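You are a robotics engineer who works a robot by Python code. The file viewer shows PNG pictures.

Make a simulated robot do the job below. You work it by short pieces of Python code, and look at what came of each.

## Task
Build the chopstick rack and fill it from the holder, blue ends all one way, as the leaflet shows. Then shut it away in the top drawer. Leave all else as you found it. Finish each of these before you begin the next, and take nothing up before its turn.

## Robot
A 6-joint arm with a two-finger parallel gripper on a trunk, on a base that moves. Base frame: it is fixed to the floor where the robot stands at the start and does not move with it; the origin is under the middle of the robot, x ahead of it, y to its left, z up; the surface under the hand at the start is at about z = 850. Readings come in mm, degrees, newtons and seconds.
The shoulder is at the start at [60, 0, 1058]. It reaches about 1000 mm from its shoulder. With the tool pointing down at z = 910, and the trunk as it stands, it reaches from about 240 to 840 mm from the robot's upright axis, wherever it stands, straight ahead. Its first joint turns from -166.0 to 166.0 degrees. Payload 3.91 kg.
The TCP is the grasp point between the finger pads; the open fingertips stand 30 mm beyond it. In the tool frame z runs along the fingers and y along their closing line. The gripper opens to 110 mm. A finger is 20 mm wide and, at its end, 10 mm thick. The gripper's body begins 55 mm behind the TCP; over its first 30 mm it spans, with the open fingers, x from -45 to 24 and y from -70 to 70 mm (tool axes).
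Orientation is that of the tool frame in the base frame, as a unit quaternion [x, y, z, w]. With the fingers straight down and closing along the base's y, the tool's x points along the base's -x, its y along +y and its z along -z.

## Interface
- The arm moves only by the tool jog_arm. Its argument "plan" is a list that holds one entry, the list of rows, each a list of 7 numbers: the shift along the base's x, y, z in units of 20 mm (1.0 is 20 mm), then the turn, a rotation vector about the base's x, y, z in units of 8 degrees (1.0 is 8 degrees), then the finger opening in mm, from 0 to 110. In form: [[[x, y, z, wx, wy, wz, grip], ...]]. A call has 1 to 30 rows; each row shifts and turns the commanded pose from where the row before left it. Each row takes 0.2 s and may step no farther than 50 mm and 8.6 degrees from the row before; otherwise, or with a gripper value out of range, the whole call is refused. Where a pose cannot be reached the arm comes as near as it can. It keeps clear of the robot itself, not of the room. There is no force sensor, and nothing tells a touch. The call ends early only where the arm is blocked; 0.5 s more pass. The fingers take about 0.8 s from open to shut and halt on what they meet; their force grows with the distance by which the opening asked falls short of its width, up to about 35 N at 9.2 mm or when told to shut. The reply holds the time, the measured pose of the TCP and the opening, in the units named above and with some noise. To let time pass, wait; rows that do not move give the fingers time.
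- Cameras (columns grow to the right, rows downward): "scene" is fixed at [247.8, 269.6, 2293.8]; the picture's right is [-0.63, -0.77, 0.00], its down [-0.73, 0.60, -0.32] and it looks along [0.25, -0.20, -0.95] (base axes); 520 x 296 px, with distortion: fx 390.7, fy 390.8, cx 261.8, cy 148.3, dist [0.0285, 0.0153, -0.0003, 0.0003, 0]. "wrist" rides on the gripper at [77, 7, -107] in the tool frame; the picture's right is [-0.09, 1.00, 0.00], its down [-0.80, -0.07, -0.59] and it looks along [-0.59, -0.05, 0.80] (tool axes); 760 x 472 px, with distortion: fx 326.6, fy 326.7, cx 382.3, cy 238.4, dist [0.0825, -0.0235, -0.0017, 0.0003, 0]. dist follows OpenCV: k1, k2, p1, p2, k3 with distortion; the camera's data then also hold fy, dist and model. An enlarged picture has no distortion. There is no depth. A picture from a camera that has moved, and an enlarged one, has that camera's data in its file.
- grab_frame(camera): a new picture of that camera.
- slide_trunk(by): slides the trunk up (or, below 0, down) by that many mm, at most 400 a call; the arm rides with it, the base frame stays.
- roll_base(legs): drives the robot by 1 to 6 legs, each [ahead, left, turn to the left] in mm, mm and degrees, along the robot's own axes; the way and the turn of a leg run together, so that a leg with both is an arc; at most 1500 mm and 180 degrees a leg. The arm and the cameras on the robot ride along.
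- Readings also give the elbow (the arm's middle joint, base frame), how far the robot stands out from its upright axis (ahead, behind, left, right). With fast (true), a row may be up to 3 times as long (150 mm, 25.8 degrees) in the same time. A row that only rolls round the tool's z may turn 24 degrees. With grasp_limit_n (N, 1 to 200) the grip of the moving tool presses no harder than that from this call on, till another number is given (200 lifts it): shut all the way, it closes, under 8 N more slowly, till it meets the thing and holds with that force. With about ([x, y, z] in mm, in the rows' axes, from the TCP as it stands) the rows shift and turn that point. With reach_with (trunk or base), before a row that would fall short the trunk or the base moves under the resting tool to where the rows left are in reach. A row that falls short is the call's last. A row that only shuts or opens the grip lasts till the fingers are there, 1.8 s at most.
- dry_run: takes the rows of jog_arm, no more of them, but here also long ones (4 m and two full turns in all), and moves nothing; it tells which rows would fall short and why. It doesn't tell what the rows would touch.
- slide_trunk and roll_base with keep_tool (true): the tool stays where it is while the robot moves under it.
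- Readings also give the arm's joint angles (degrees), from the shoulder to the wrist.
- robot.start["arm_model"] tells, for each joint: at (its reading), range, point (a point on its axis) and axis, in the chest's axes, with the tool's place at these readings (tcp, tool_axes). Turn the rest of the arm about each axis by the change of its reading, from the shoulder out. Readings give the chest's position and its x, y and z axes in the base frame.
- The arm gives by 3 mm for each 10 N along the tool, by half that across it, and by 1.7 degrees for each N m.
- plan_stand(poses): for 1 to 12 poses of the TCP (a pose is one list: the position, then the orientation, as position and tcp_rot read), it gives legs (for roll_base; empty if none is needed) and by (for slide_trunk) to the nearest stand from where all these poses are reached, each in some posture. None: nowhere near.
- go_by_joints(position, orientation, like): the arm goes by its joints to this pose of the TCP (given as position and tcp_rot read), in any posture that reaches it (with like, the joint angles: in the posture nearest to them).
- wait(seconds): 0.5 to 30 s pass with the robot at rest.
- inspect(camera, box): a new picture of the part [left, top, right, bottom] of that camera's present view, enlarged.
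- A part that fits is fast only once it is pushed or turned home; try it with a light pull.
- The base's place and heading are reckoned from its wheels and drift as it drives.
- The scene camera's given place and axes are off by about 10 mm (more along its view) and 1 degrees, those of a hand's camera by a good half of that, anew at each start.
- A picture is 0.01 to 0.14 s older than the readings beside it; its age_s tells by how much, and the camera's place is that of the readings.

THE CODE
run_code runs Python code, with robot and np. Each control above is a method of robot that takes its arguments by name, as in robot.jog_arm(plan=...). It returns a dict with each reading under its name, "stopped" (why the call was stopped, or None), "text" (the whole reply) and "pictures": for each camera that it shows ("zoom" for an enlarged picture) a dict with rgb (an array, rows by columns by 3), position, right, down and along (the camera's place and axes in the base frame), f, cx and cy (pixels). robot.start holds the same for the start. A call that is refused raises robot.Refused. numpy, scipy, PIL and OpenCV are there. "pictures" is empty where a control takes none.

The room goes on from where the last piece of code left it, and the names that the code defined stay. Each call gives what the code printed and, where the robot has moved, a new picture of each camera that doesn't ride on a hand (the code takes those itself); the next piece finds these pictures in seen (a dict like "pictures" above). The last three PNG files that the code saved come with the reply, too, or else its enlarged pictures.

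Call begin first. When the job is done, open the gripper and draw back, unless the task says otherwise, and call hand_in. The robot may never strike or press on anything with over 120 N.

Request:
begin()

```text
The code runs in /workdir/runs/start0.
time: 0.0
position: [278.5, -392.6, 1213.2]
tcp_rot: [0.001, 1.0, 0.0, 0.0]
grip_width: 110.1
joint angles: [52.6, 18.0, 0.0, 74.2, 0.0, 87.8, -52.6]
elbow: [111.2, -68.4, 1482.1]
trunk travel left (down, up): [-473.0, 67.0]
robot x, y, heading: [3.4, 0.6, -0.0]
stands out: [377.0, 280.0, 280.0, 463.0]
chest position: [-0.2, -1.3, 1058.0]
chest axes: [[1.0, 0.0, -0.0002], [0.0, 1.0, 0.0011], [0.0002, -0.0011, 1.0]]
at 0 s; pictures: scene
```

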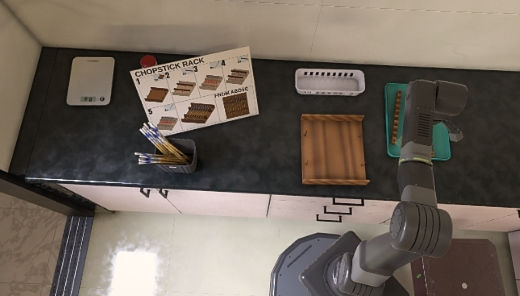

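```python
print(robot.start.keys())
print(robot.start['arm_model'])
from PIL import Image
def save(p,name):
    Image.fromarray(p['rgb']).save(name)
r=robot.inspect(camera='scene',box=[120,40,270,140]); print(r['text']); save(r['pictures']['zoom'],'a.png')
r=robot.inspect(camera='scene',box=[280,60,480,230]); save(r['pictures']['zoom'],'b.png')
r=robot.grab_frame(camera='wrist'); save(r['pictures']['wrist'],'c.png')
print({k:v for k,v in r['pictures']['wrist'].items() if k!='rgb'})
```

```text
dict_keys(['stopped', 'text', 'time', 'position', 'tcp_rot', 'grip_width', 'joint angles', 'elbow', 'trunk travel left (down, up)', 'robot x, y, heading', 'stands out', 'chest position', 'chest axes', 'pictures', 'arm_model'])
{'at': [52.57, 17.99, 0.0, 74.22, 0.0, 87.79, -52.57], 'range': [[-164.0, 164.0], [-84.0, 118.0], [0.0, 0.0], [2.0, 152.0], [-164.0, 164.0], [-115.0, 115.0], [-172.0, 172.0]], 'point': [[59.8, 0.9, -179.9], [59.8, 1.1, 0.1], [84.0, -30.4, 122.9], [111.5, -66.1, 424.6], [180.3, -156.1, 370.3], [277.3, -389.9, 361.2], [277.3, -390.0, 291.2]], 'axis': [[0.0002, -0.0011, -1.0], [0.7941, 0.6078, -0.0005], [0.0, 0.0, 0.0], [0.7941, 0.6078, -0.0005], [0.6073, -0.7936, -0.0376], [0.7941, 0.6078, -0.0005], [0.0002, -0.0011, -1.0]], 'slides': [False, False, False, False, False, False, False], 'tcp': [277.3, -390.1, 156.2], 'tool_axes': [[-1.0, 0.0, -0.0002], [0.0, 1.0, -0.0011], [0.0002, -0.0011, -1.0]]}
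2.96 times; it has an f, cx and cy of its own
{'position': array([ 201. , -387.1, 1319.9]), 'right': array([8.95e-02, 9.96e-01, 4.00e-04]), 'down': array([ 0.8016, -0.0721,  0.5936]), 'along': array([ 0.5912, -0.0528, -0.8048]), 'f': 326.6, 'cx': 382.3, 'cy': 238.4, 'fy': 326.7, 'dist': array([ 0.0825, -0.0235, -0.0017,  0.0003,  0.    ]), 'model': 'radial', 'age_s': 0.051}
at 0 s; pictures: a.png, b.png, c.png
```

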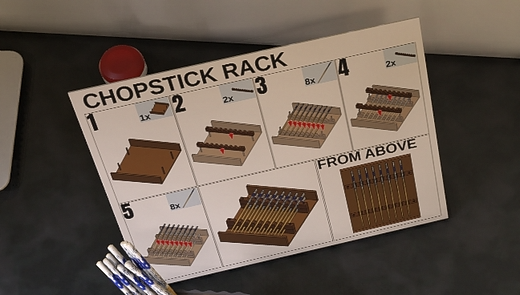

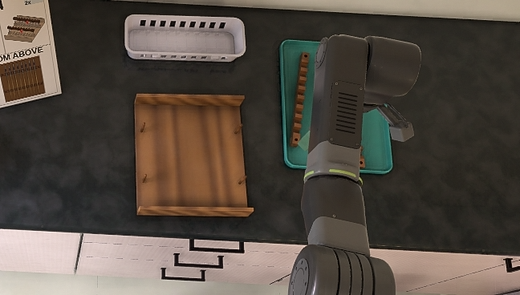

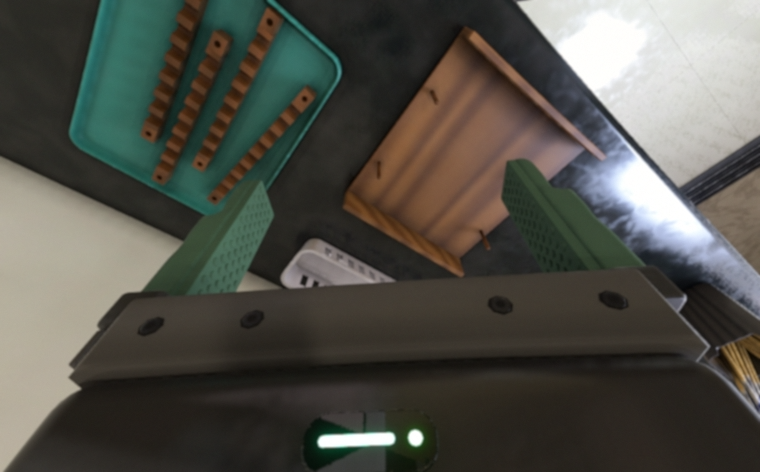

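```python
r=robot.inspect(camera='scene',box=[130,55,210,105]); print(r['text']); save(r['pictures']['zoom'],'a.png')
r=robot.inspect(camera='scene',box=[185,45,265,95]); save(r['pictures']['zoom'],'b.png')
r=robot.inspect(camera='scene',box=[175,82,262,130]); save(r['pictures']['zoom'],'c.png')
print({k:v for k,v in r['pictures']['zoom'].items() if k!='rgb'})
```

```text
5.91 times; it has an f, cx and cy of its own
{'position': array([ 247.8,  269.6, 2293.8]), 'right': array([-0.6322, -0.7748,  0.    ]), 'down': array([-0.733 ,  0.5981, -0.324 ]), 'along': array([ 0.251 , -0.2049, -0.946 ]), 'f': 2338.3, 'cx': 518.9, 'cy': 400.3, 'age_s': 0.026}
at 0 s; pictures: a.png, b.png, c.png
```

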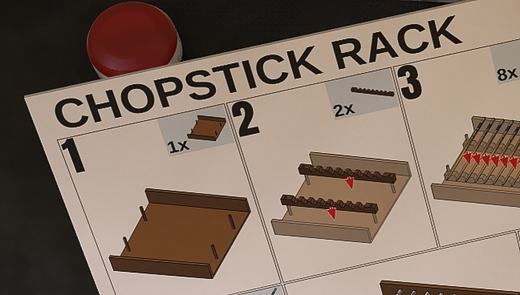

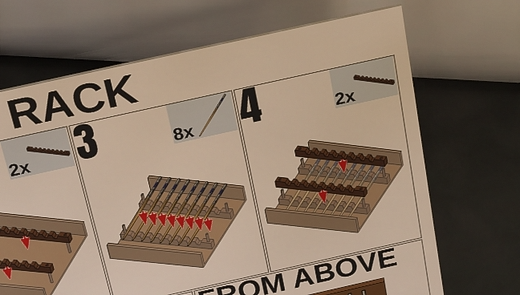

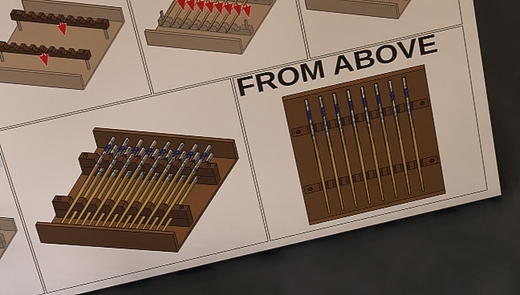

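```python
import cv2
from scipy.spatial.transform import Rotation as Rot
def ray(p,u,v):
    K=np.array([[p['f'],0,p['cx']],[0,p.get('fy',p['f']),p['cy']],[0,0,1.]])
    d=p.get('dist',None)
    if d is None: xy=np.array([(u-p['cx'])/p['f'],(v-p['cy'])/p.get('fy',p['f'])])
    else: xy=cv2.undistortPointsIter(np.array([[[u,v]]],float),K,np.array(d,float),None,None,(3,50,1e-9))[0,0]
    w=xy[0]*np.array(p['right'])+xy[1]*np.array(p['down'])+np.array(p['along'])
    return np.array(p['position'],float),w/np.linalg.norm(w)
def onz(p,u,v,z):
    o,w=ray(p,u,v); return o+w*(z-o[2])/w[2]
def proj(p,X):
    X=np.atleast_2d(np.array(X,float))-np.array(p['position'])
    c=np.stack([X@np.array(p['right']),X@np.array(p['down']),X@np.array(p['along'])],1)
    K=np.array([[p['f'],0,p['cx']],[0,p.get('fy',p['f']),p['cy']],[0,0,1.]])
    d=p.get('dist',None); d=np.zeros(5) if d is None else np.array(d,float)
    return cv2.projectPoints(c,np.zeros(3),np.zeros(3),K,d)[0][:,0]
np.set_printoptions(precision=1,suppress=True,linewidth=150)
S=robot.grab_frame(camera='scene')['pictures']['scene']
for n,(u,v) in dict(edgeL=(27,180),edgeR=(500,205),backL=(43,47),backR=(500,67),b1=(302,114),b2=(364,115),b3=(369,183),b4=(303,183),holder=(177,165),tray=(415,120),handle=(348,203)).items():
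    print(n,onz(S,u,v,850))
r=robot.inspect(camera='scene',box=[125,115,215,180]); save(r['pictures']['zoom'],'a.png')
r=robot.inspect(camera='scene',box=[135,90,215,140]); save(r['pictures']['zoom'],'b.png')
r=robot.inspect(camera='scene',box=[255,170,435,272]); save(r['pictures']['zoom'],'c.png')
```

```text
edgeL [1091.1  720.3  850. ]
edgeR [ -93.1 -581.8  850. ]
backL [1566.5  387.8  850. ]
backR [  282.9 -1032.1   850. ]
b1 [ 641.6 -260.7  850. ]
b2 [ 481.  -450.2  850. ]
b3 [ 267.1 -269.5  850. ]
b4 [424.5 -76.2 850. ]
holder [784.4 252.5 850. ]
tray [ 337.3 -591.3  850. ]
handle [ 261.5 -155.6  850. ]
at 0 s; pictures: a.png, b.png, c.png
```

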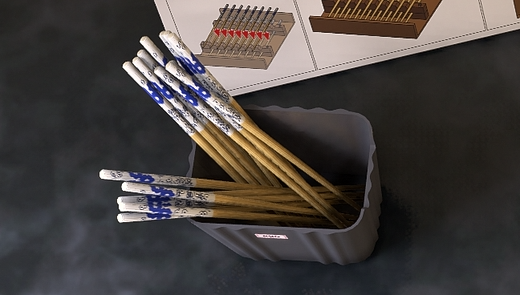

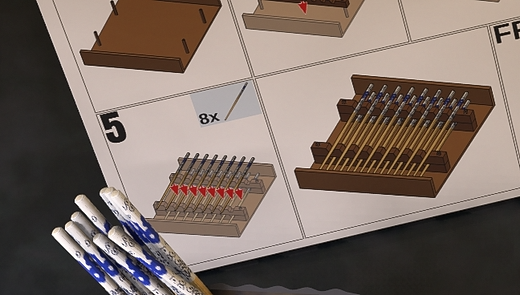

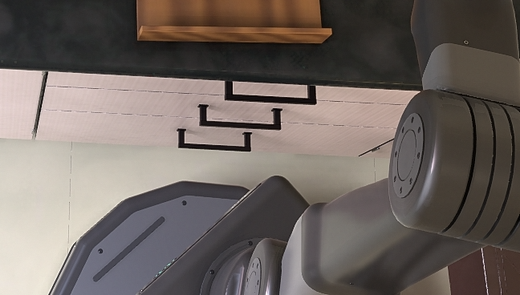

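```python
last={}
def upd(r):
    global last
    if 'position' in r: last=r
    if r.get('stopped'): print('STOPPED:',r['stopped'], '|', r['text'][:400])
    return r
def P(): return np.array(last['position'],float)
def RR(): return Rot.from_quat(last['tcp_rot'])
ps=[]
for i in range(5):
    r=upd(robot.wait(seconds=0.5)); ps.append(r['position']+r['tcp_rot']+[r['grip_width']])
print(r['text']); 
for p in ps: print(p)
r=robot.grab_frame(camera='wrist'); print(r['text']); print(r.keys())
r=robot.inspect(camera='wrist',box=[100,0,440,211]); save(r['pictures']['zoom'],'a.png'); print(r['text'], r['pictures']['zoom']['rgb'].shape)
r=robot.inspect(camera='wrist',box=[320,20,720,280]); save(r['pictures']['zoom'],'b.png')
print({k:v for k,v in r['pictures']['zoom'].items() if k!='rgb'})
```

```text
time: 2.5
position: [278.6, -392.5, 1213.0]
tcp_rot: [0.001, 1.0, 0.0, 0.0]
grip_width: 110.1
joint angles: [52.6, 18.0, 0.0, 74.2, 0.0, 87.8, -52.6]
elbow: [111.2, -68.4, 1482.1]
trunk travel left (down, up): [-473.0, 67.0]
robot x, y, heading: [3.4, 0.6, -0.0]
stands out: [377.0, 280.0, 280.0, 463.0]
chest position: [-0.2, -1.3, 1058.0]
chest axes: [[1.0, 0.0, -0.0002], [0.0, 1.0, 0.0011], [0.0002, -0.0011, 1.0]]
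[278.6, -392.6, 1213.3, 0.001, 1.0, 0.0, 0.0, 110.1]
[278.6, -392.5, 1213.0, 0.001, 1.0, 0.0, 0.0, 110.1]
[278.6, -392.5, 1213.0, 0.001, 1.0, 0.0, 0.0, 110.1]
[278.6, -392.5, 1213.0, 0.001, 1.0, 0.0, 0.0, 110.1]
[278.6, -392.5, 1213.0, 0.001, 1.0, 0.0, 0.0, 110.1]
taken
dict_keys(['stopped', 'text', 'taken', 'pictures'])
2.32 times; it has an f, cx and cy of its own (473, 760, 3)
{'position': array([ 201.1, -387.1, 1319.7]), 'right': array([0.1, 1. , 0. ]), 'down': array([ 0.8, -0.1,  0.6]), 'along': array([ 0.6, -0.1, -0.8]), 'f': 611.8, 'cx': 139.1, 'cy': 394.9, 'age_s': 0.036}
at 3 s; pictures: scene, a.png, b.png
```

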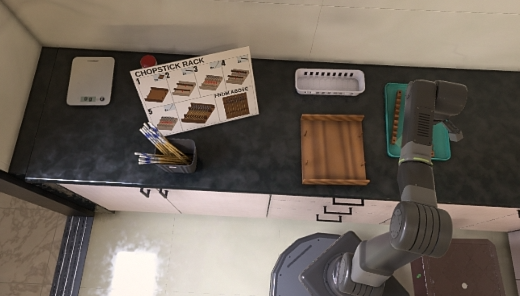

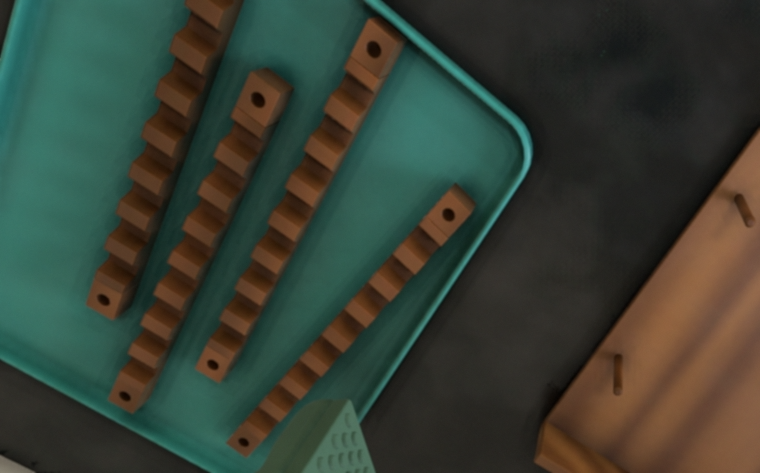

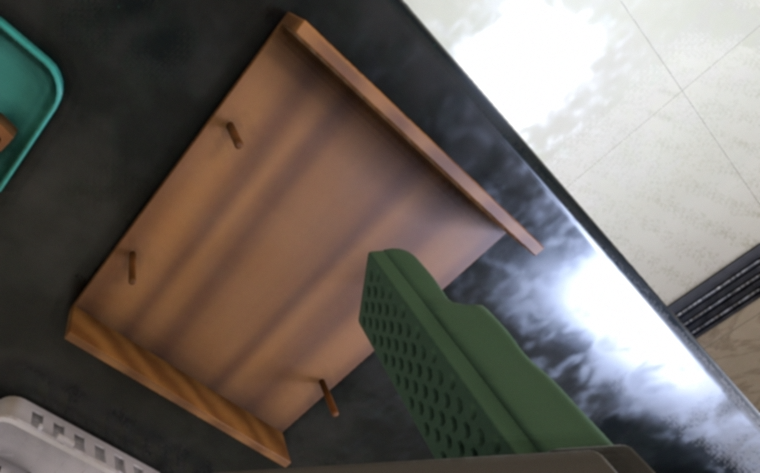

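```python
np.set_printoptions(precision=2,suppress=True,linewidth=150)
n0=np.array([0.740,-0.673,0]); l0=np.array([0.673,0.740,0])
tgt=-25*n0+240*l0
print(tgt)
r=upd(robot.roll_base(legs=[[-25*0.74,25*0.673,0],[tgt[0]-3.4+25*0.74,tgt[1]-0.6-25*0.673,0]])); print(r['text'])
r=upd(robot.roll_base(legs=[[0,0,-42.3]])); print(r['text'])
```

```text
[143.02 194.43   0.  ]
time: 4.8
position: [414.8, -201.4, 1213.5]
tcp_rot: [0.002, 1.0, 0.0, 0.0]
grip_width: 110.1
joint angles: [52.6, 18.0, 0.0, 74.2, 0.0, 87.8, -52.6]
elbow: [246.6, 125.2, 1483.3]
trunk travel left (down, up): [-473.0, 67.0]
robot x, y, heading: [139.9, 192.6, -0.1]
stands out: [377.0, 280.0, 280.0, 463.0]
chest position: [136.9, 191.3, 1058.0]
chest axes: [[1.0, -0.0014, 0.0003], [0.0014, 1.0, 0.0015], [-0.0003, -0.0015, 1.0]]
time: 7.1
position: [82.5, -283.6, 1212.8]
tcp_rot: [0.358, 0.934, 0.001, 0.001]
grip_width: 110.1
joint angles: [52.6, 18.0, 0.0, 74.2, 0.1, 87.8, -52.6]
elbow: [175.1, 70.4, 1481.1]
trunk travel left (down, up): [-473.0, 67.0]
robot x, y, heading: [138.6, 192.6, -42.0]
stands out: [377.0, 280.0, 280.0, 463.0]
chest position: [136.8, 192.8, 1058.2]
chest axes: [[0.7441, -0.668, -0.0001], [0.668, 0.7441, 0.0011], [-0.0006, -0.0009, 1.0]]
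at 7 s; pictures: scene
```

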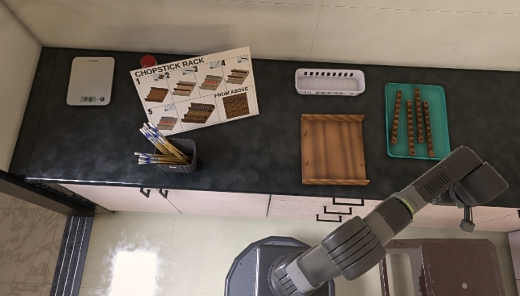

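```python
Rw=Rot.from_euler('z',-42.3,degrees=True)   # W -> base
def PW(): return Rw.inv().apply(P())
def RW(): return Rw.inv()*RR()
R0=Rot.from_quat([0,1,0,0])
def ori(yaw=0,pitch=0,roll=0):
    # pitch>0: fingers lean toward -tool x side (forward at yaw 0)
    return Rot.from_euler('z',yaw,degrees=True)*Rot.from_euler('y',-pitch,degrees=True)*Rot.from_euler('x',roll,degrees=True)*R0
G=[110.0]
def rows_to(p,R,grip=None,step=40,rstep=7.5,p0=None,R0_=None,minrows=1):
    p0=PW() if p0 is None else np.array(p0,float); Ra=RW() if R0_ is None else R0_
    d=Rw.apply(np.array(p,float)-p0); w=Rw.apply((R*Ra.inv()).as_rotvec(degrees=True))
    n=int(max(minrows,np.ceil(np.linalg.norm(d)/step),np.ceil(np.linalg.norm(w)/rstep)))
    g=G[0] if grip is None else grip
    return [[*map(float,d/n/20),*map(float,w/n/8),float(g)] for i in range(n)]
def run(rows,**kw):
    for i in range(0,len(rows),30):
        r=upd(robot.jog_arm(plan=[rows[i:i+30]],**kw)); G[0]=rows[i:i+30][-1][6]
        if r.get('stopped'): return r
    return r
def err(p,R): return np.array(p)-PW(), (R*RW().inv()).as_rotvec(degrees=True)
def go(p,R=None,grip=None,step=40,rstep=7.5,verbose=False,**kw):
    R=RW() if R is None else R
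    r=run(rows_to(p,R,grip,step,rstep),**kw)
    e=err(p,R)
    if verbose or np.linalg.norm(e[0])>3: print('at',PW(),'err',e[0],e[1])
    return r
def toW(p):
    q=dict(p)
    for k in ('position','right','down','along'): q[k]=Rw.inv().apply(np.array(p[k],float))
    q['tcp']=PW(); q['R']=RW()
    return q
def shot(cam='wrist'): return toW(robot.grab_frame(camera=cam)['pictures'][cam])
def zoom(box,cam='wrist'): return toW(robot.inspect(camera=cam,box=[int(round(b)) for b in box])['pictures']['zoom'])
print(PW(),RW().as_quat())
r=go([440,110,1150],ori(0,0),verbose=True); print(r['text'], r['pictures'].keys())
r=go([440,110,1150],ori(0,0),verbose=True)
a=shot(); save(a,'a.png')
```

```text
[ 251.89 -154.24 1212.8 ] [-0.  1.  0.  0.]
at [ 440.17  108.08 1151.5 ] err [-0.17  1.92 -1.5 ] [ 0.08 -0.21  0.15]
time: 10.1
position: [398.3, -216.3, 1151.5]
tcp_rot: [0.362, 0.932, 0.0, -0.002]
grip_width: 110.1
joint angles: [8.9, 17.4, 0.0, 85.0, -0.2, 77.8, -8.3]
elbow: [230.7, 90.4, 1482.9]
joints allow a turn about the tool's z of: [180.0, -160.0]
trunk travel left (down, up): [-473.0, 67.0]
robot x, y, heading: [138.6, 192.6, -41.9]
stands out: [518.0, 280.0, 280.0, 280.0]
chest position: [137.6, 192.3, 1057.5]
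chest axes: [[0.7449, -0.6671, -0.0006], [0.6671, 0.7449, 0.0003], [0.0002, -0.0006, 1.0]] dict_keys([])
at [ 439.2   110.04 1150.5 ] err [ 0.8  -0.04 -0.5 ] [ 0.13  0.3  -0.46]
at 11 s; pictures: scene, a.png
```

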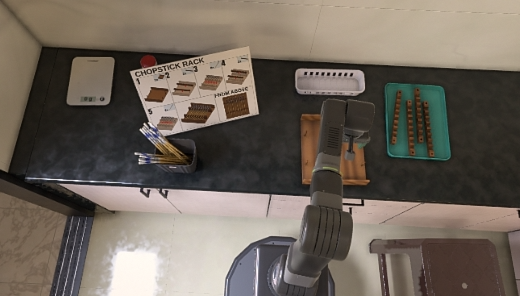

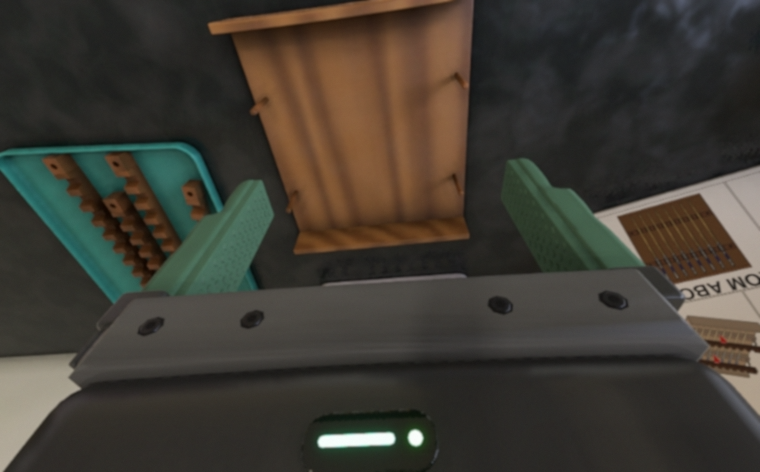

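```python
def st(): 
    print(np.round(PW(),1), np.round((RW()*ori().inv()).as_rotvec(degrees=True),2), last['grip_width'], last['robot x, y, heading'], last['chest position'], last['time'])
st()
for k in range(2):
    upd(robot.wait(seconds=1)); st()
for k in range(2):
    run([[0,0,0,0,0,0,110]]); st()
for d in [(1,0,0),(1,0,0),(1,0,0),(-1,0,0),(-1,0,0),(-1,0,0),(0,1,0),(0,1,0),(0,-1,0),(0,-1,0),(0,0,-1),(0,0,-1),(0,0,1),(0,0,1),(0,20,0),(0,-20,0),(0,0,-20),(0,0,20)]:
    v=Rw.apply(d)/20
    run([[*v,0,0,0,110]]); print(d,end=' '); st()
```

```text
[ 439.2  110.  1150.5] [-0.13 -0.3   0.46] 110.1 [138.6, 192.6, -41.9] [137.6, 192.3, 1057.5] 10.7
[ 439.3  110.  1150.4] [-0.13 -0.3   0.46] 110.1 [138.6, 192.6, -41.9] [137.7, 192.2, 1057.5] 11.7
[ 439.3  110.  1150.4] [-0.13 -0.3   0.46] 110.1 [138.6, 192.6, -41.9] [137.7, 192.2, 1057.5] 12.7
[ 439.3  110.  1150.4] [-0.13 -0.3   0.46] 110.1 [138.6, 192.6, -41.9] [137.7, 192.2, 1057.5] 13.0
[ 439.3  110.  1150.4] [-0.13 -0.3   0.46] 110.1 [138.6, 192.6, -41.9] [137.7, 192.2, 1057.5] 13.3
(1, 0, 0) [ 440.7  111.2 1149.1] [-0.13 -0.3   0.46] 110.1 [138.6, 192.6, -41.9] [137.7, 192.2, 1057.5] 13.8
(1, 0, 0) [ 442.6  110.3 1150.1] [-0.13 -0.3   0.46] 110.1 [138.6, 192.6, -41.9] [137.7, 192.2, 1057.5] 14.4
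(1, 0, 0) [ 442.3  110.8 1148.5] [-0.13 -0.3   0.46] 110.1 [138.6, 192.6, -41.9] [137.7, 192.2, 1057.5] 14.9
(-1, 0, 0) [ 443.4  111.5 1149.3] [-0.13 -0.3   0.46] 110.1 [138.6, 192.6, -41.9] [137.7, 192.2, 1057.5] 15.3
(-1, 0, 0) [ 440.2  110.8 1148.9] [-0.13 -0.3   0.46] 110.1 [138.6, 192.6, -41.9] [137.6, 192.2, 1057.5] 15.7
(-1, 0, 0) [ 441.5  111.3 1149.6] [-0.13 -0.3   0.46] 110.1 [138.6, 192.6, -41.9] [137.7, 192.2, 1057.5] 16.4
(0, 1, 0) [ 440.   111.6 1149.1] [-0.13 -0.3   0.46] 110.1 [138.6, 192.6, -41.9] [137.7, 192.2, 1057.5] 16.7
(0, 1, 0) [ 441.7  112.8 1148.8] [-0.13 -0.3   0.46] 110.1 [138.6, 192.6, -41.9] [137.7, 192.2, 1057.5] 17.2
(0, -1, 0) [ 441.3  112.5 1148.4] [-0.13 -0.3   0.46] 110.1 [138.6, 192.6, -41.9] [137.7, 192.2, 1057.5] 17.6
(0, -1, 0) [ 440.2  112.3 1149.7] [-0.13 -0.3   0.46] 110.1 [138.6, 192.6, -41.9] [137.6, 192.2, 1057.5] 17.9
(0, 0, -1) [ 439.7  111.9 1149.3] [-0.13 -0.3   0.46] 110.1 [138.6, 192.6, -41.9] [137.7, 192.2, 1057.5] 18.4
(0, 0, -1) [ 440.5  111.7 1146.9] [-0.13 -0.3   0.46] 110.1 [138.6, 192.6, -41.9] [137.7, 192.2, 1057.5] 19.2
(0, 0, 1) [ 440.1  111.5 1148.6] [-0.13 -0.3   0.46] 110.1 [138.6, 192.6, -41.9] [137.7, 192.2, 1057.5] 19.9
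(0, 0, 1) [ 440.9  111.7 1148.6] [-0.13 -0.3   0.46] 110.1 [138.6, 192.6, -41.9] [137.7, 192.2, 1057.5] 20.5
(0, 20, 0) [ 440.1  131.2 1149.8] [-0.17 -0.19  0.46] 110.1 [138.6, 192.6, -42.0] [137.7, 192.3, 1057.5] 21.1
(0, -20, 0) [ 440.1  110.6 1149.9] [-0.02 -0.26  0.46] 110.1 [138.6, 192.6, -41.9] [137.7, 192.2, 1057.5] 21.8
(0, 0, -20) [ 441.5  112.5 1128.6] [-0.13 -0.3   0.46] 110.1 [138.6, 192.6, -41.9] [137.7, 192.2, 1057.5] 22.5
(0, 0, 20) [ 439.6  110.6 1149.5] [-0.13 -0.3   0.46] 110.1 [138.6, 192.6, -41.9] [137.7, 192.2, 1057.5] 23.3
at 23 s; pictures: scene
```

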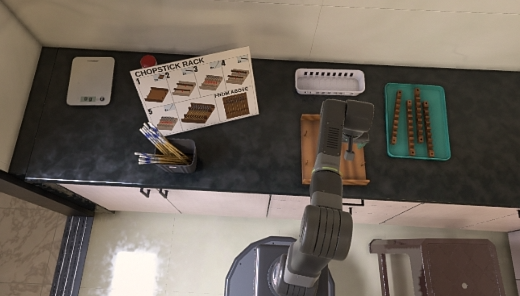

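```python
box=[400,40,520,115]
def gray(p): return cv2.cvtColor(p['rgb'],cv2.COLOR_RGB2GRAY).astype(np.float32)
z0=zoom(box); save(z0,'a.png'); print(z0['f'],z0['position'],PW())
g0=gray(z0); tpl=g0[180:330,300:480]
cum=np.zeros(3)
for d in [(0,0,0),(1,0,0),(1,0,0),(1,0,0),(-1,0,0),(-1,0,0),(-1,0,0),(0,1,0),(0,1,0),(0,-1,0),(0,-1,0),(0,0.3,0),(0,0.3,0),(0,-.6,0),(0,10,0),(0,-10,0),(0,-10,0),(0,10,0)]:
    v=Rw.apply(d)/20; cum+=d
    run([[*v,0,0,0,110]]); upd(robot.wait(seconds=0.5))
    z=zoom(box); m=cv2.matchTemplate(gray(z),tpl,cv2.TM_CCOEFF_NORMED); _,s,_,loc=cv2.minMaxLoc(m)
    X0=onz(z0,390,255,870); z_=dict(z0); X1=onz(z0,loc[0]+90,loc[1]+75,870)
    print(cum,'seen',(X0-X1)[:2],'tcp',PW()-z0['tcp'],'cam',z['position']-z0['position'],round(s,2))
```

```text
2117.0 [ 363.21  116.88 1253.8 ] [ 439.65  110.58 1149.5 ]
[0. 0. 0.] seen [ 0.14 -0.16] tcp [ 0.13 -0.15 -0.1 ] cam [ 0.13 -0.15  0.  ] 1.0
[1. 0. 0.] seen [ 1.35 -0.58] tcp [1.7  0.06 0.9 ] cam [ 0.07 -0.07  1.1 ] 1.0
[2. 0. 0.] seen [ 2.43 -0.51] tcp [3.14 0.56 0.9 ] cam [2.16 0.75 1.3 ] 1.0
[3. 0. 0.] seen [ 3.18 -0.8 ] tcp [ 2.75 -0.2   0.4 ] cam [ 2.94  0.78 -0.1 ] 1.0
[2. 0. 0.] seen [ 2.43 -0.51] tcp [ 2.33 -0.04  0.  ] cam [ 0.24 -0.86  0.9 ] 1.0
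[1. 0. 0.] seen [ 1.08 -0.1 ] tcp [ 0.46  0.69 -0.5 ] cam [0.11 0.91 0.7 ] 1.0
[0. 0. 0.] seen [ 1.08 -0.1 ] tcp [ 0.6   0.68 -0.6 ] cam [0.18 0.84 0.7 ] 1.0
[0. 1. 0.] seen [0.51 0.53] tcp [ 0.79  1.8  -1.8 ] cam [-0.35  1.57 -0.3 ] 1.0
[0. 2. 0.] seen [0.25 1.18] tcp [-0.25  2.21 -0.1 ] cam [-0.69  1.94  2.1 ] 1.0
[0. 1. 0.] seen [0.25 1.18] tcp [-0.25  2.21 -0.2 ] cam [-0.69  1.94  2.1 ] 1.0
[0. 0. 0.] seen [-0.2  -0.51] tcp [-0.61  0.52  1.4 ] cam [-0.95 -0.73  0.8 ] 1.0
[0.  0.3 0. ] seen [-0.2  -0.51] tcp [-0.61  0.67  1.4 ] cam [-0.88 -0.67  0.9 ] 1.0
[0.  0.6 0. ] seen [0.47 0.03] tcp [ 1.2  1.5 -2.2] cam [0.22 0.2  0.4 ] 1.0
[0. 0. 0.] seen [ 0.3  -0.15] tcp [0.58 0.26 0.2 ] cam [-0.71 -0.11  0.8 ] 1.0
[ 0. 10.  0.] seen [0.09 8.98] tcp [ 0.04 11.25 -0.1 ] cam [-1.02  9.89  0.8 ] 0.99
[0. 0. 0.] seen [-0.03 -0.33] tcp [0.05 1.13 0.1 ] cam [0.1  0.63 0.1 ] 1.0
[  0. -10.   0.] seen [  0.4  -10.58] tcp [-0.14 -8.91  0.2 ] cam [  0.29 -10.42   0.3 ] 0.98
[0. 0. 0.] seen [-0.16 -0.01] tcp [ 0.35  1.4  -0.5 ] cam [-1.24  0.77  1.2 ] 1.0
at 41 s; pictures: scene, a.png
```

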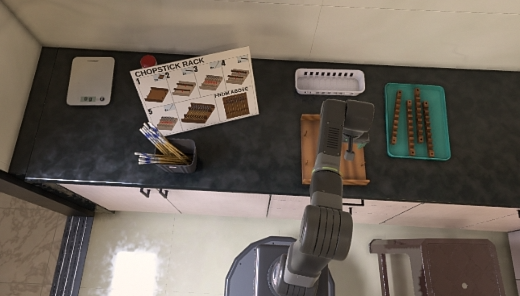

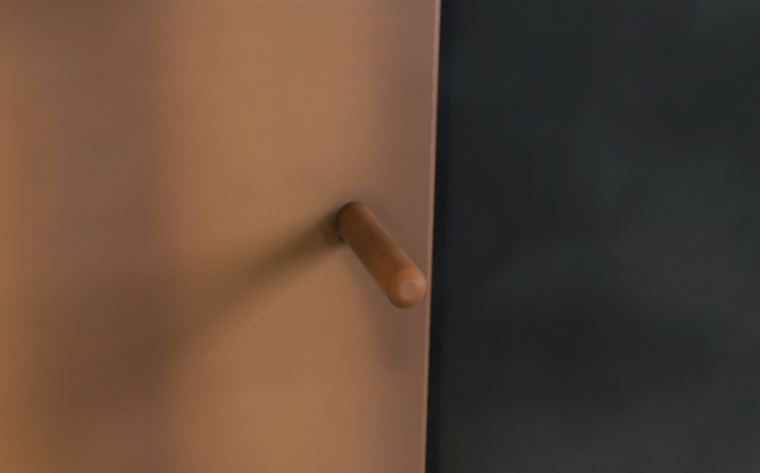

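```python
CP=np.array([440.0,111.3,1149.3]); CR=Rot.from_rotvec([-0.05,-0.2,0.25],degrees=True)*ori()
LOG=[]
def run(rows,**kw):
    global CP,CR
    for i in range(0,len(rows),30):
        ch=rows[i:i+30]
        r=upd(robot.jog_arm(plan=[ch],**kw)); G[0]=ch[-1][6]
        for w in ch:
            CP=CP+Rw.inv().apply(np.array(w[:3])*20); CR=Rot.from_rotvec(Rw.inv().apply(np.array(w[3:6])*8),degrees=True)*CR
        e=(PW()-CP,(RW()*CR.inv()).as_rotvec(degrees=True))
        if r.get('stopped') or np.linalg.norm(e[0])>4 or np.linalg.norm(e[1])>1.5:
            print('!! off: reading-cmd',e[0],e[1],'at',PW()); 
            if r.get('stopped'): raise RuntimeError('stopped')
        else: LOG.append((CP.copy(),CR,e[0],e[1]))
    return r
def go(p=None,R=None,grip=None,step=40,rstep=7.5,minrows=1,**kw):
    R=CR if R is None else R; p=CP if p is None else p
    return run(rows_to(p,R,grip,step,rstep,p0=CP,R0_=CR,minrows=minrows),**kw)
def toW(p):
    q=dict(p)
    for k in ('position','right','down','along'): q[k]=Rw.inv().apply(np.array(p[k],float))
    q['tcp']=PW(); q['R']=RW(); q['CP']=CP.copy(); q['CR']=CR
    return q
go([600,-200,1060],ori(0,-10))
a=shot(); save(a,'a.png'); A0=a
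print(last['joint angles'])
```

```text
[31.2, 67.0, 0.0, 17.4, -5.3, 104.0, -31.6]
at 43 s; pictures: scene, a.png
```

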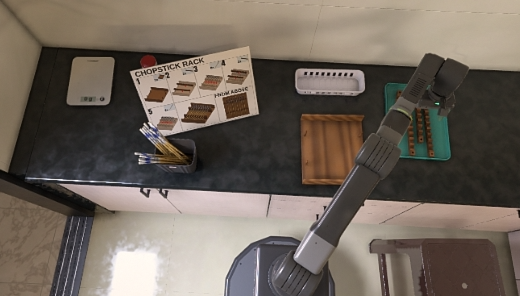

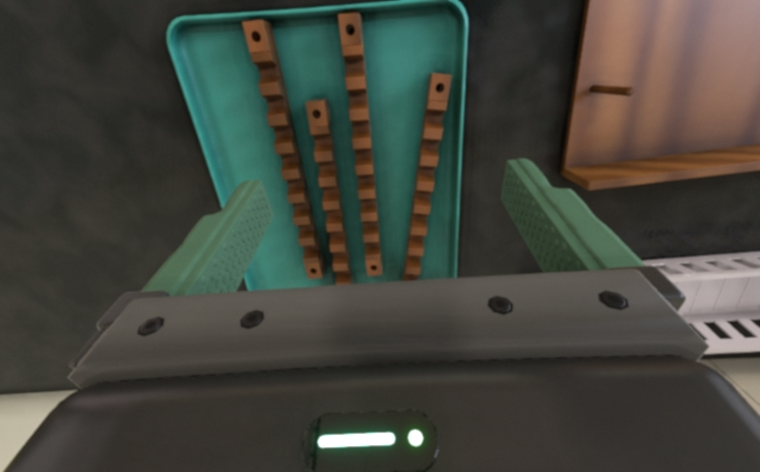

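```python
go([500,0,1230],ori(0,0))
go([400,680,1230],ori(70,0))
a=shot(); save(a,'a.png'); print(last['joint angles'])
b=zoom([260,40,520,200]); save(b,'b.png')
```

```text
[-56.3, 35.4, 0.0, 46.9, 0.3, 97.8, -13.2]
at 50 s; pictures: scene, a.png, b.png
```

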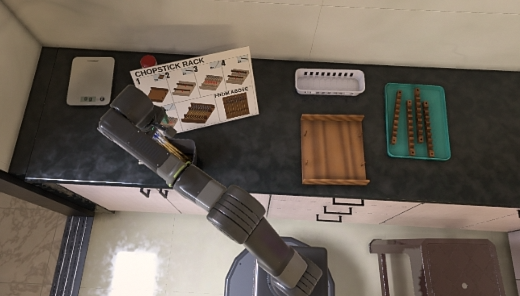

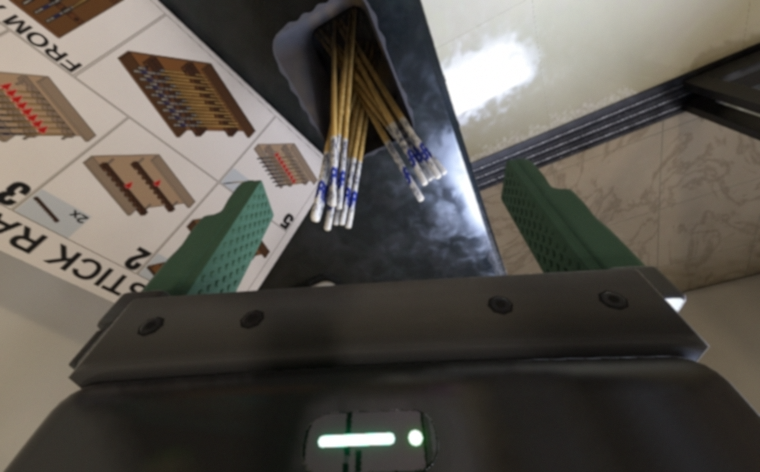

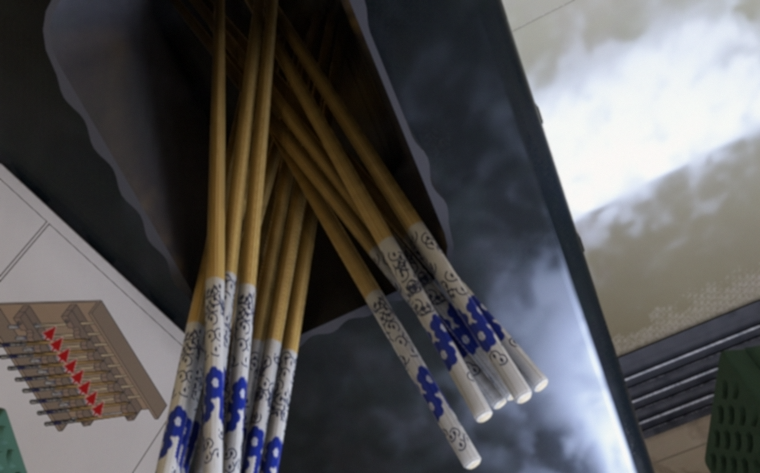

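```python
AM=robot.start['arm_model']
JI=[0,1,3,4,5,6]
Jat=np.array(AM['at'])[JI]; Jp=np.array(AM['point'])[JI]; Ja=np.array(AM['axis'])[JI]; Ja/=np.linalg.norm(Ja,axis=1)[:,None]; Jr=np.array(AM['range'])[JI]
def chest():
    A=np.array(last['chest axes']).T; A=Rot.from_matrix(A)
    return Rw.inv().apply(last['chest position']), Rw.inv()*A
def fk(q,ch=None,full=False):
    p=np.array(AM['tcp'],float); R=Rot.from_matrix(np.array(AM['tool_axes']).T)
    pts=Jp.copy()
    for i in range(5,-1,-1):
        r=Rot.from_rotvec(Ja[i]*np.radians(q[i]-Jat[i]))
        p=r.apply(p-Jp[i])+Jp[i]; R=r*R
        pts[i+1:]=r.apply(pts[i+1:]-Jp[i])+Jp[i] if i<5 else pts[i+1:]
    c,A=ch or chest()
    if full: return c+A.apply(p),A*R,c+A.apply(pts)
    return c+A.apply(p),A*R
def Q(): return np.array(last['joint angles'])[JI]
from scipy.optimize import least_squares
def ik(p,R,q0=None,ch=None):
    q0=Q() if q0 is None else q0; ch=ch or chest()
    def f(q):
        a,b=fk(q,ch); return np.r_[a-p,(b*R.inv()).as_rotvec(degrees=True)*5]
    s=least_squares(f,np.clip(q0,Jr[:,0]+.01,Jr[:,1]-.01),bounds=(Jr[:,0],Jr[:,1]),max_nfev=60)
    return s.x,np.linalg.norm(s.fun)
print(fk(Q())[0],CP,PW())
CAMT=np.array([77,7,-107.])
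def lookpose(T,dist,yaw,pitch,roll=0,ang=18):
    R=ori(yaw,pitch,roll); d=R.apply([-np.sin(np.radians(ang)),0,np.cos(np.radians(ang))])
    return np.array(T)-dist*d-R.apply(CAMT),R
T=[600,560,880]
cands=[(380,70,0,0),(380,30,0,0),(380,0,0,0),(380,-30,5,0),(380,110,0,15),(400,40,20,0),(400,20,-15,0),(380,30,0,20),(380,30,0,-15),(450,0,10,10),(400,100,15,20),(380,-60,0,-20),(380,140,-10,20)]
for c in cands:
    p,R=lookpose(T,*c); q,e=ik(p,R); print(c,p,q,round(e,1))
print(robot.dry_run(plan=[rows_to(*lookpose(T,*cands[1]),p0=CP,R0_=CR)]))
```

```text
[ 399.57  681.43 1230.14] [ 400.  680. 1230.] [ 398.73  680.95 1230.  ]
(380, 70, 0, 0) [ 592.75  519.62 1134.4 ] [-32.14  44.32  47.38   0.11  88.19 -37.41] 0.0
(380, 30, 0, 0) [ 568.49  533.72 1134.4 ] [-34.48  42.14  51.13   0.11  86.62   4.93] 0.0
(380, 0, 0, 0) [ 559.57  553.   1134.4 ] [-36.44  42.4   50.68   0.11  86.81  36.89] 0.0
(380, -30, 5, 0) [ 542.42  585.16 1129.91] [-41.37  41.98  53.11  -4.69  83.25  72.32] 0.0
(380, 110, 0, 15) [ 682.05  546.84 1123.92] [-29.62  66.44   8.91   2.56 115.   -79.02] 29.8
(400, 40, 20, 0) [ 499.31  466.38 1120.99] [-31.67  22.7   84.9    3.52  52.53  -9.51] 0.0
(400, 20, -15, 0) [ 626.59  562.23 1156.17] [-32.75  59.32  17.5    3.58 115.    14.41] 17.7
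(380, 30, 0, 20) [ 611.78  458.74 1116.67] [-19.62  45.89  45.99  19.83  91.54 -10.  ] 0.0
(380, 30, 0, -15) [ 535.45  590.95 1127.54] [-45.27  44.16  52.46 -14.35  87.49  16.89] 0.0
(450, 0, 10, 10) [ 484.21  497.37 1179.32] [-35.61  22.29  74.74   2.55  68.96  34.57] 0.0
(400, 100, 15, 20) [ 717.83  468.17 1113.8 ] [-18.35  66.71   9.15  19.44 115.   -76.36] 38.9
(380, -60, 0, -20) [ 649.44  635.23 1121.45] [-37.1   67.08   9.52   2.11 115.    98.28] 55.8
(380, 140, -10, 20) [ 659.17  632.52 1120.09] [ -40.49   70.38    6.17  -15.28  115.   -103.26] 44.1
{'stopped': None, 'text': 'every row is in reach', 'every row is in reach': '', 'pictures': {}}
at 50 s; pictures: scene
```

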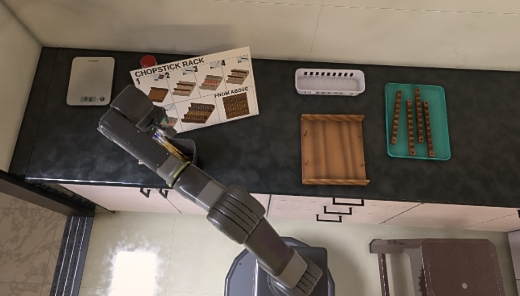

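```python
def tilt(phi,th): # lean the fingers toward horizontal direction phi by th
    return Rot.from_rotvec(np.array([np.sin(np.radians(phi)),-np.cos(np.radians(phi)),0])*th,degrees=True)
def look(T,dist,R,ang=18):
    d=R.apply([-np.sin(np.radians(ang)),0,np.cos(np.radians(ang))])
    return np.array(T)-dist*d-R.apply(CAMT),R
print(tilt(30,20).apply([0,0,-1]))
T=[610,560,880]
cands=[(400,70,0,0),(400,110,30,10),(420,140,60,20),(400,90,90,25),(400,40,30,25),(390,30,0,0),(390,30,-60,20),(400,0,100,20),(390,0,0,0),(400,-30,30,15),(400,-60,30,20),(420,-90,40,25),(470,0,20,15)]
plan=[]
for d,y,ph,th in cands:
    p,R=look(T,d,tilt(ph,th)*ori(y)); q,e=ik(p,R); print(p,q,round(e,1))
    if e<0.5 and q[3-1]>20: plan.append((p,R))
CAL=[]
boxes=[[130,10,380,166],[380,10,630,166],[265,110,505,260]]
for p,R in plan:
    go(p,R); upd(robot.wait(seconds=0.5))
    CAL.append([zoom(b) for b in boxes])
save(CAL[3][2],'a.png'); save(CAL[6][0],'b.png')
```

```text
[ 0.3   0.17 -0.94]
[ 600.64  513.81 1153.42] [-31.3   44.6   43.88   0.12  91.42 -38.24] 0.0
[ 591.42  494.87 1149.06] [-30.29  37.28  57.41  -0.01  75.21 -79.24] 0.0
[ 604.99  444.93 1154.03] [ -21.23   34.1    60.8    13.21   69.58 -121.24] 0.0
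[ 617.    402.21 1108.11] [-12.78  40.27  57.36  25.07  77.47 -81.23] 0.0
[ 482.35  469.   1108.92] [-34.99  20.09  93.09  -3.3   41.86  -2.56] 0.0
[ 575.81  532.18 1143.91] [-33.97  42.72  48.63   0.11  88.55   4.42] 0.0
[ 530.47  610.72 1130.39] [-48.2   46.18  50.07 -18.83  90.24  19.67] 0.0
[ 579.64  460.83 1137.34] [-20.91  37.61  56.73  19.93  81.99  19.18] 0.0
[ 566.48  553.   1143.91] [-36.05  43.02  48.1    0.11  88.77  36.51] 0.0
[ 505.72  542.36 1136.51] [-39.85  28.83  73.76  -2.88  62.56  71.32] 0.0
[ 500.01  550.32 1134.54] [-41.34  27.05  77.96  -4.76  55.36 103.85] 0.0
[ 506.27  531.62 1157.12] [-37.7   23.62  79.05   1.11  52.24 127.69] 0.0
[ 461.2   523.68 1191.2 ] [-42.73  20.9   76.35  -6.17  68.91  44.72] 0.0
at 80 s; pictures: scene, a.png, b.png
```

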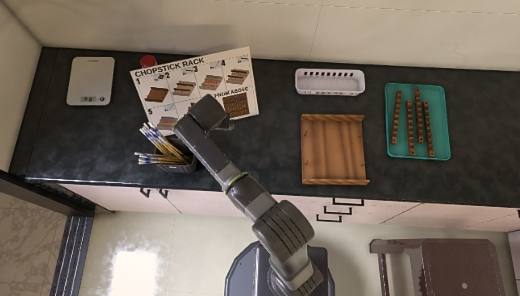

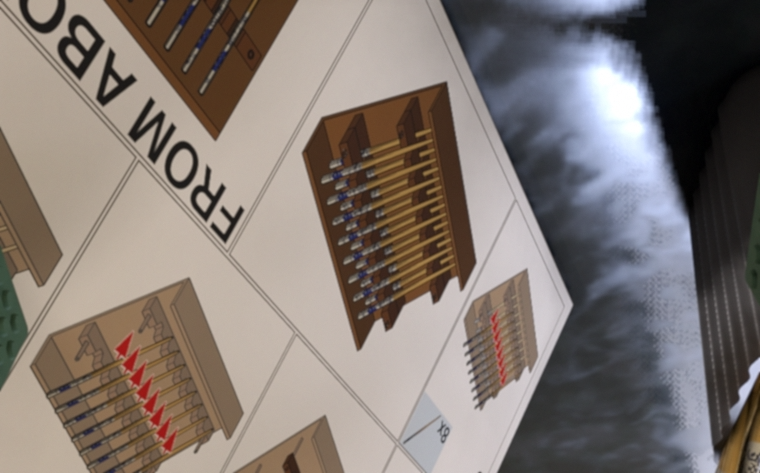

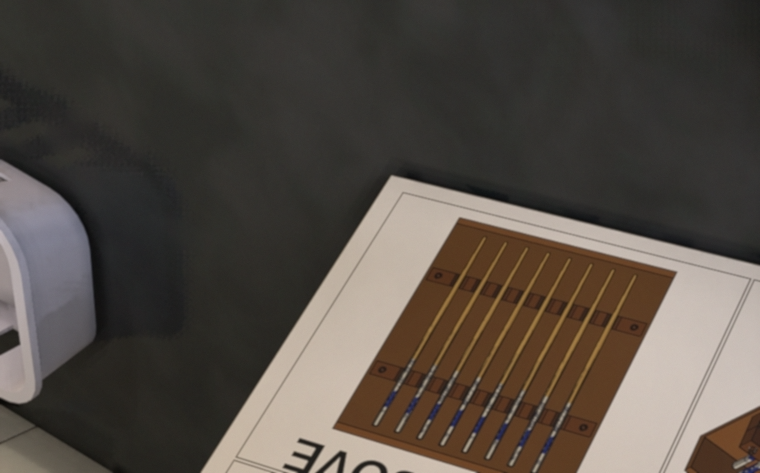

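```python
E=np.array([l[2] for l in LOG]); ER=np.array([l[1].inv().apply(l[3]) for l in LOG])
print(len(LOG),E.mean(0),E.std(0),ER.mean(0),ER.std(0))
# nominal mount from the picture data
Ms=[];ts=[]
for c in CAL:
    p=c[0]; Rc=Rot.from_matrix(np.array([p['right'],p['down'],p['along']]).T)
    Ms.append(p['CR'].inv()*Rc); ts.append(p['CR'].inv().apply(p['position']-p['CP']))
M0=Rot.concatenate(Ms).mean(); t0=np.mean(ts,0)
print(t0,np.std(ts,0),M0.as_matrix().T, np.array([(m*M0.inv()).as_rotvec(degrees=True) for m in Ms]).std(0))
sift=cv2.SIFT_create(contrastThreshold=0.03)
F=[]
for c in CAL:
    xy=[];ds=[]
    for p in c:
        k,d=sift.detectAndCompute(cv2.cvtColor(p['rgb'],cv2.COLOR_RGB2GRAY),None)
        if d is None: continue
        uv=np.array([a.pt for a in k])-0.25
        xy.append((uv-[p['cx'],p['cy']])/p['f']); ds.append(d)
    F.append((np.vstack(xy),np.vstack(ds)))
print([len(f[0]) for f in F])
bf=cv2.BFMatcher(); PAIRS=[]
for i in range(len(F)):
    for j in range(i+1,len(F)):
        m=bf.knnMatch(F[i][1],F[j][1],k=2); g=np.array([(a.queryIdx,a.trainIdx) for a,b in m if a.distance<0.75*b.distance])
        if len(g)<15: continue
        H,inl=cv2.findHomography(F[i][0][g[:,0]],F[j][0][g[:,1]],cv2.RANSAC,1.5/1000)
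        g=g[inl.ravel()>0]
        if len(g)>25: PAIRS.append((i,j,F[i][0][g[:,0]],F[j][0][g[:,1]]))
print(len(PAIRS),[len(p[2]) for p in PAIRS])
```

```text
16 [-0.31 -0.27  0.57] [0.92 1.01 1.18] [-0.09  0.11  0.1 ] [0.17 0.11 0.12]
[  77.25    5.99 -106.77] [0.87 0.97 1.07] [[-0.09  1.   -0.  ]
 [-0.8  -0.07 -0.59]
 [-0.59 -0.05  0.81]] [0.12 0.08 0.12]
[2956, 2269, 1989, 2185, 1884, 2443, 2326, 2227, 2595, 2127, 1667, 2023, 2729]
76 [567, 320, 92, 167, 249, 122, 311, 113, 153, 106, 207, 151, 395, 34, 101, 188, 78, 200, 61, 74, 67, 188, 76, 119, 63, 86, 38, 128, 57, 30, 164, 43, 110, 47, 58, 92, 61, 48, 46, 63, 253, 224, 273, 157, 207, 181, 188, 216, 261, 471, 290, 252, 284, 378, 224, 247, 381, 448, 404, 376, 294, 258, 274, 237, 357, 232, 474, 472, 502, 341, 470, 450, 303, 378, 224, 215]
at 80 s; pictures: none, as the robot has not moved
```

```python
rng=np.random.default_rng(0)
PS=[]
for i,j,a,b in PAIRS:
    k=rng.permutation(len(a))[:60]; PS.append((i,j,np.c_[a[k],np.ones(len(k))],np.c_[b[k],np.ones(len(k))]))
N=len(CAL)
def cams(x):
    M=M0*Rot.from_rotvec(x[:3],degrees=True); t=t0+x[3:6]; out=[]
    for i,c in enumerate(CAL):
        d=x[10+6*i:16+6*i]; R=Rot.from_rotvec(d[3:],degrees=True)*c[0]['CR']
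        out.append((c[0]['CP']+d[:3]+R.apply(t),(R*M).as_matrix()))
    return out
def res(x,sp=0.6,sr=0.12,fitf=False):
    C=cams(x); n=np.array([x[6],x[7],1.]); d=n@[610,560,x[8]]; out=[]
    s=np.array([1+x[9],1+x[9],1])
    for i,j,a,b in PS:
        wa=(a*s)@C[i][1].T; wb=(b*s)@C[j][1].T
        A=C[i][0]+wa*((d-n@C[i][0])/(wa@n))[:,None]; B=C[j][0]+wb*((d-n@C[j][0])/(wb@n))[:,None]
        out.append(((A-B)[:,:2]/0.4).ravel())
    D=x[10:].reshape(-1,6)
    return np.r_[np.concatenate(out),(D[:,:3]/sp).ravel(),(D[:,3:]/sr).ravel(),x[9]/(0.02 if fitf else 1e-5)]
x0=np.zeros(10+6*N); x0[8]=890
for ff in (False,True):
    s=least_squares(res,x0,kwargs=dict(fitf=ff),x_scale='jac'); x=s.x
    cov=np.linalg.inv(s.jac.T@s.jac)
    print('rot',x[:3],'t',t0+x[3:6],'plane',x[6:9],'f',x[9],'rms',np.sqrt(np.mean(s.fun[:-6*N-1]**2))*0.4,'sd',np.sqrt(np.diag(cov))[:6])
    print(x[10:].reshape(-1,6))
    if not ff: XC=x.copy()
```

```text
rot [-0.48 -0.03 -0.06] t [ 68.64   5.93 -89.19] plane [ -1.66  -0.53 874.77] f 6.206432243164848e-08 rms 0.10438455978046152 sd [0.04 0.08 0.11 1.01 0.31 3.21]
[[ 0.52 -0.08 -0.09  0.11  0.09  0.1 ]
 [ 0.17 -0.06  0.91 -0.07  0.12 -0.17]
 [-0.18  0.37 -0.41  0.01  0.08  0.03]
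 [-0.26  0.18  0.57 -0.07 -0.23 -0.09]
 [-0.45 -0.7   0.68  0.06 -0.    0.06]
 [ 0.14 -0.47  0.36 -0.   -0.13  0.11]
 [-0.21  0.3  -0.84  0.03  0.01  0.06]
 [-0.41  0.07  1.    0.   -0.05  0.22]
 [-0.46  0.24  0.83 -0.08  0.09 -0.07]
 [-0.1   0.27  0.02  0.1   0.06 -0.21]
 [-0.04  0.22  0.47  0.14  0.02 -0.02]
 [ 0.11 -0.42 -0.94 -0.06  0.04  0.02]
 [ 1.16  0.08 -2.57 -0.01 -0.02 -0.05]]
rot [-0.47 -0.04 -0.06] t [ 68.57   5.93 -89.12] plane [ -1.66  -0.53 874.6 ] f 0.0006447986424196602 rms 0.10437488504642085 sd [0.04 0.08 0.11 1.02 0.31 3.21]
[[ 0.51 -0.06 -0.09  0.11  0.08  0.09]
 [ 0.16 -0.06  0.93 -0.07  0.12 -0.17]
 [-0.16  0.35 -0.39  0.01  0.08  0.03]
 [-0.29  0.14  0.58 -0.08 -0.24 -0.1 ]
 [-0.43 -0.66  0.67  0.05 -0.    0.06]
 [ 0.15 -0.45  0.33 -0.   -0.13  0.11]
 [-0.23  0.31 -0.84  0.04  0.    0.07]
 [-0.39  0.08  0.97 -0.   -0.05  0.22]
 [-0.45  0.24  0.82 -0.07  0.09 -0.07]
 [-0.12  0.24  0.03  0.1   0.06 -0.2 ]
 [-0.07  0.22  0.49  0.14  0.02 -0.01]
 [ 0.11 -0.39 -0.91 -0.06  0.05  0.02]
 [ 1.2   0.04 -2.57 -0.   -0.01 -0.04]]
at 80 s; pictures: none, as the robot has not moved
```

```python
def res(x,sp=0.6,sr=0.12,fitf=False):
    C=cams(x); n=np.array([x[6],x[7],1.]); d=n@[610,560,x[8]]; out=[]
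    s=np.array([1+x[9],1+x[9],1])
    for i,j,a,b in PS:
        wa=(a*s)@C[i][1].T
        A=C[i][0]+wa*((d-n@C[i][0])/(wa@n))[:,None]; c=(A-C[j][0])@C[j][1]
        out.append(((c[:,:2]/c[:,2:]/s[:2]-b[:,:2])*1000/1.0).ravel())
    D=x[10:].reshape(-1,6)
    return np.r_[np.concatenate(out),(D[:,:3]/sp).ravel(),(D[:,3:]/sr).ravel(),x[9]/(0.02 if fitf else 1e-5)]
for ff in (False,True):
    s=least_squares(res,x0,kwargs=dict(fitf=ff),x_scale='jac'); x=s.x
    cov=np.linalg.inv(s.jac.T@s.jac)
    print('rot',x[:3],'t',t0+x[3:6],'plane',x[6:9],'f',x[9],'rms',np.sqrt(np.mean(s.fun[:-6*N-1]**2)),'sd',np.sqrt(np.diag(cov))[:6])
    print(x[10:].reshape(-1,6))
    if not ff: XC=x.copy()
```

```text
rot [-0.48 -0.03 -0.06] t [  73.8     5.86 -105.6 ] plane [ -1.66  -0.53 874.72] f 2.2156057386891342e-07 rms 0.38466256916968433 sd [0.04 0.07 0.1  1.03 0.3  3.26]
[[ 0.58 -0.06 -0.33  0.12  0.09  0.11]
 [ 0.2   0.06  0.77 -0.08  0.13 -0.19]
 [-0.08  0.11  0.14  0.02  0.09  0.03]
 [-0.24  0.34  0.45 -0.07 -0.24 -0.1 ]
 [-0.28 -0.57  0.51  0.06 -0.01  0.05]
 [ 0.3  -0.45 -0.31  0.01 -0.14  0.12]
 [ 0.12  0.19 -1.53  0.03  0.    0.06]
 [-0.37  0.18  0.81  0.01 -0.05  0.23]
 [-0.23  0.23  0.22 -0.08  0.11 -0.07]
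 [ 0.17  0.34 -0.15  0.09  0.08 -0.22]
 [ 0.16  0.22  0.28  0.15  0.03 -0.01]
 [-0.05 -0.39 -0.42 -0.05  0.03  0.03]
 [-0.29 -0.19 -0.43 -0.   -0.04 -0.04]]
rot [-0.48 -0.03 -0.06] t [  73.66    5.86 -105.43] plane [ -1.66  -0.53 874.38] f 0.0011579457586693934 rms 0.38437604541994685 sd [0.04 0.07 0.1  1.03 0.3  3.26]
[[ 0.56 -0.03 -0.34  0.12  0.08  0.1 ]
 [ 0.2   0.05  0.78 -0.08  0.13 -0.19]
 [-0.05  0.08  0.17  0.01  0.09  0.04]
 [-0.29  0.27  0.45 -0.08 -0.26 -0.1 ]
 [-0.27 -0.47  0.53  0.04  0.    0.04]
 [ 0.33 -0.42 -0.36  0.01 -0.15  0.12]
 [ 0.08  0.2  -1.55  0.05 -0.01  0.07]
 [-0.34  0.2   0.77  0.   -0.05  0.22]
 [-0.22  0.21  0.19 -0.07  0.1  -0.06]
 [ 0.12  0.28 -0.16  0.11  0.08 -0.21]
 [ 0.1   0.22  0.31  0.15  0.03 -0.01]
 [-0.02 -0.33 -0.35 -0.07  0.05  0.01]
 [-0.21 -0.28 -0.44  0.01 -0.03 -0.03]]
at 80 s; pictures: none, as the robot has not moved
```

```python
go([430,300,1200],ori(0,0))
go([450,110,1100],ori(0,0))
def grip(g,**kw):
    r=run([[0,0,0,0,0,0,float(g)]],**kw); upd(robot.wait(seconds=0.5)); return last['grip_width']
FI={}
print(grip(110)); FI['110L']=zoom([200,150,320,225]); FI['110R']=zoom([470,130,590,205])
print(grip(20)); FI['20']=zoom([320,140,450,221])
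save(FI['110L'],'a.png'); save(FI['110R'],'b.png'); save(FI['20'],'c.png')
```

```text
110.1
20.0
at 87 s; pictures: scene, a.png, b.png, c.png
```

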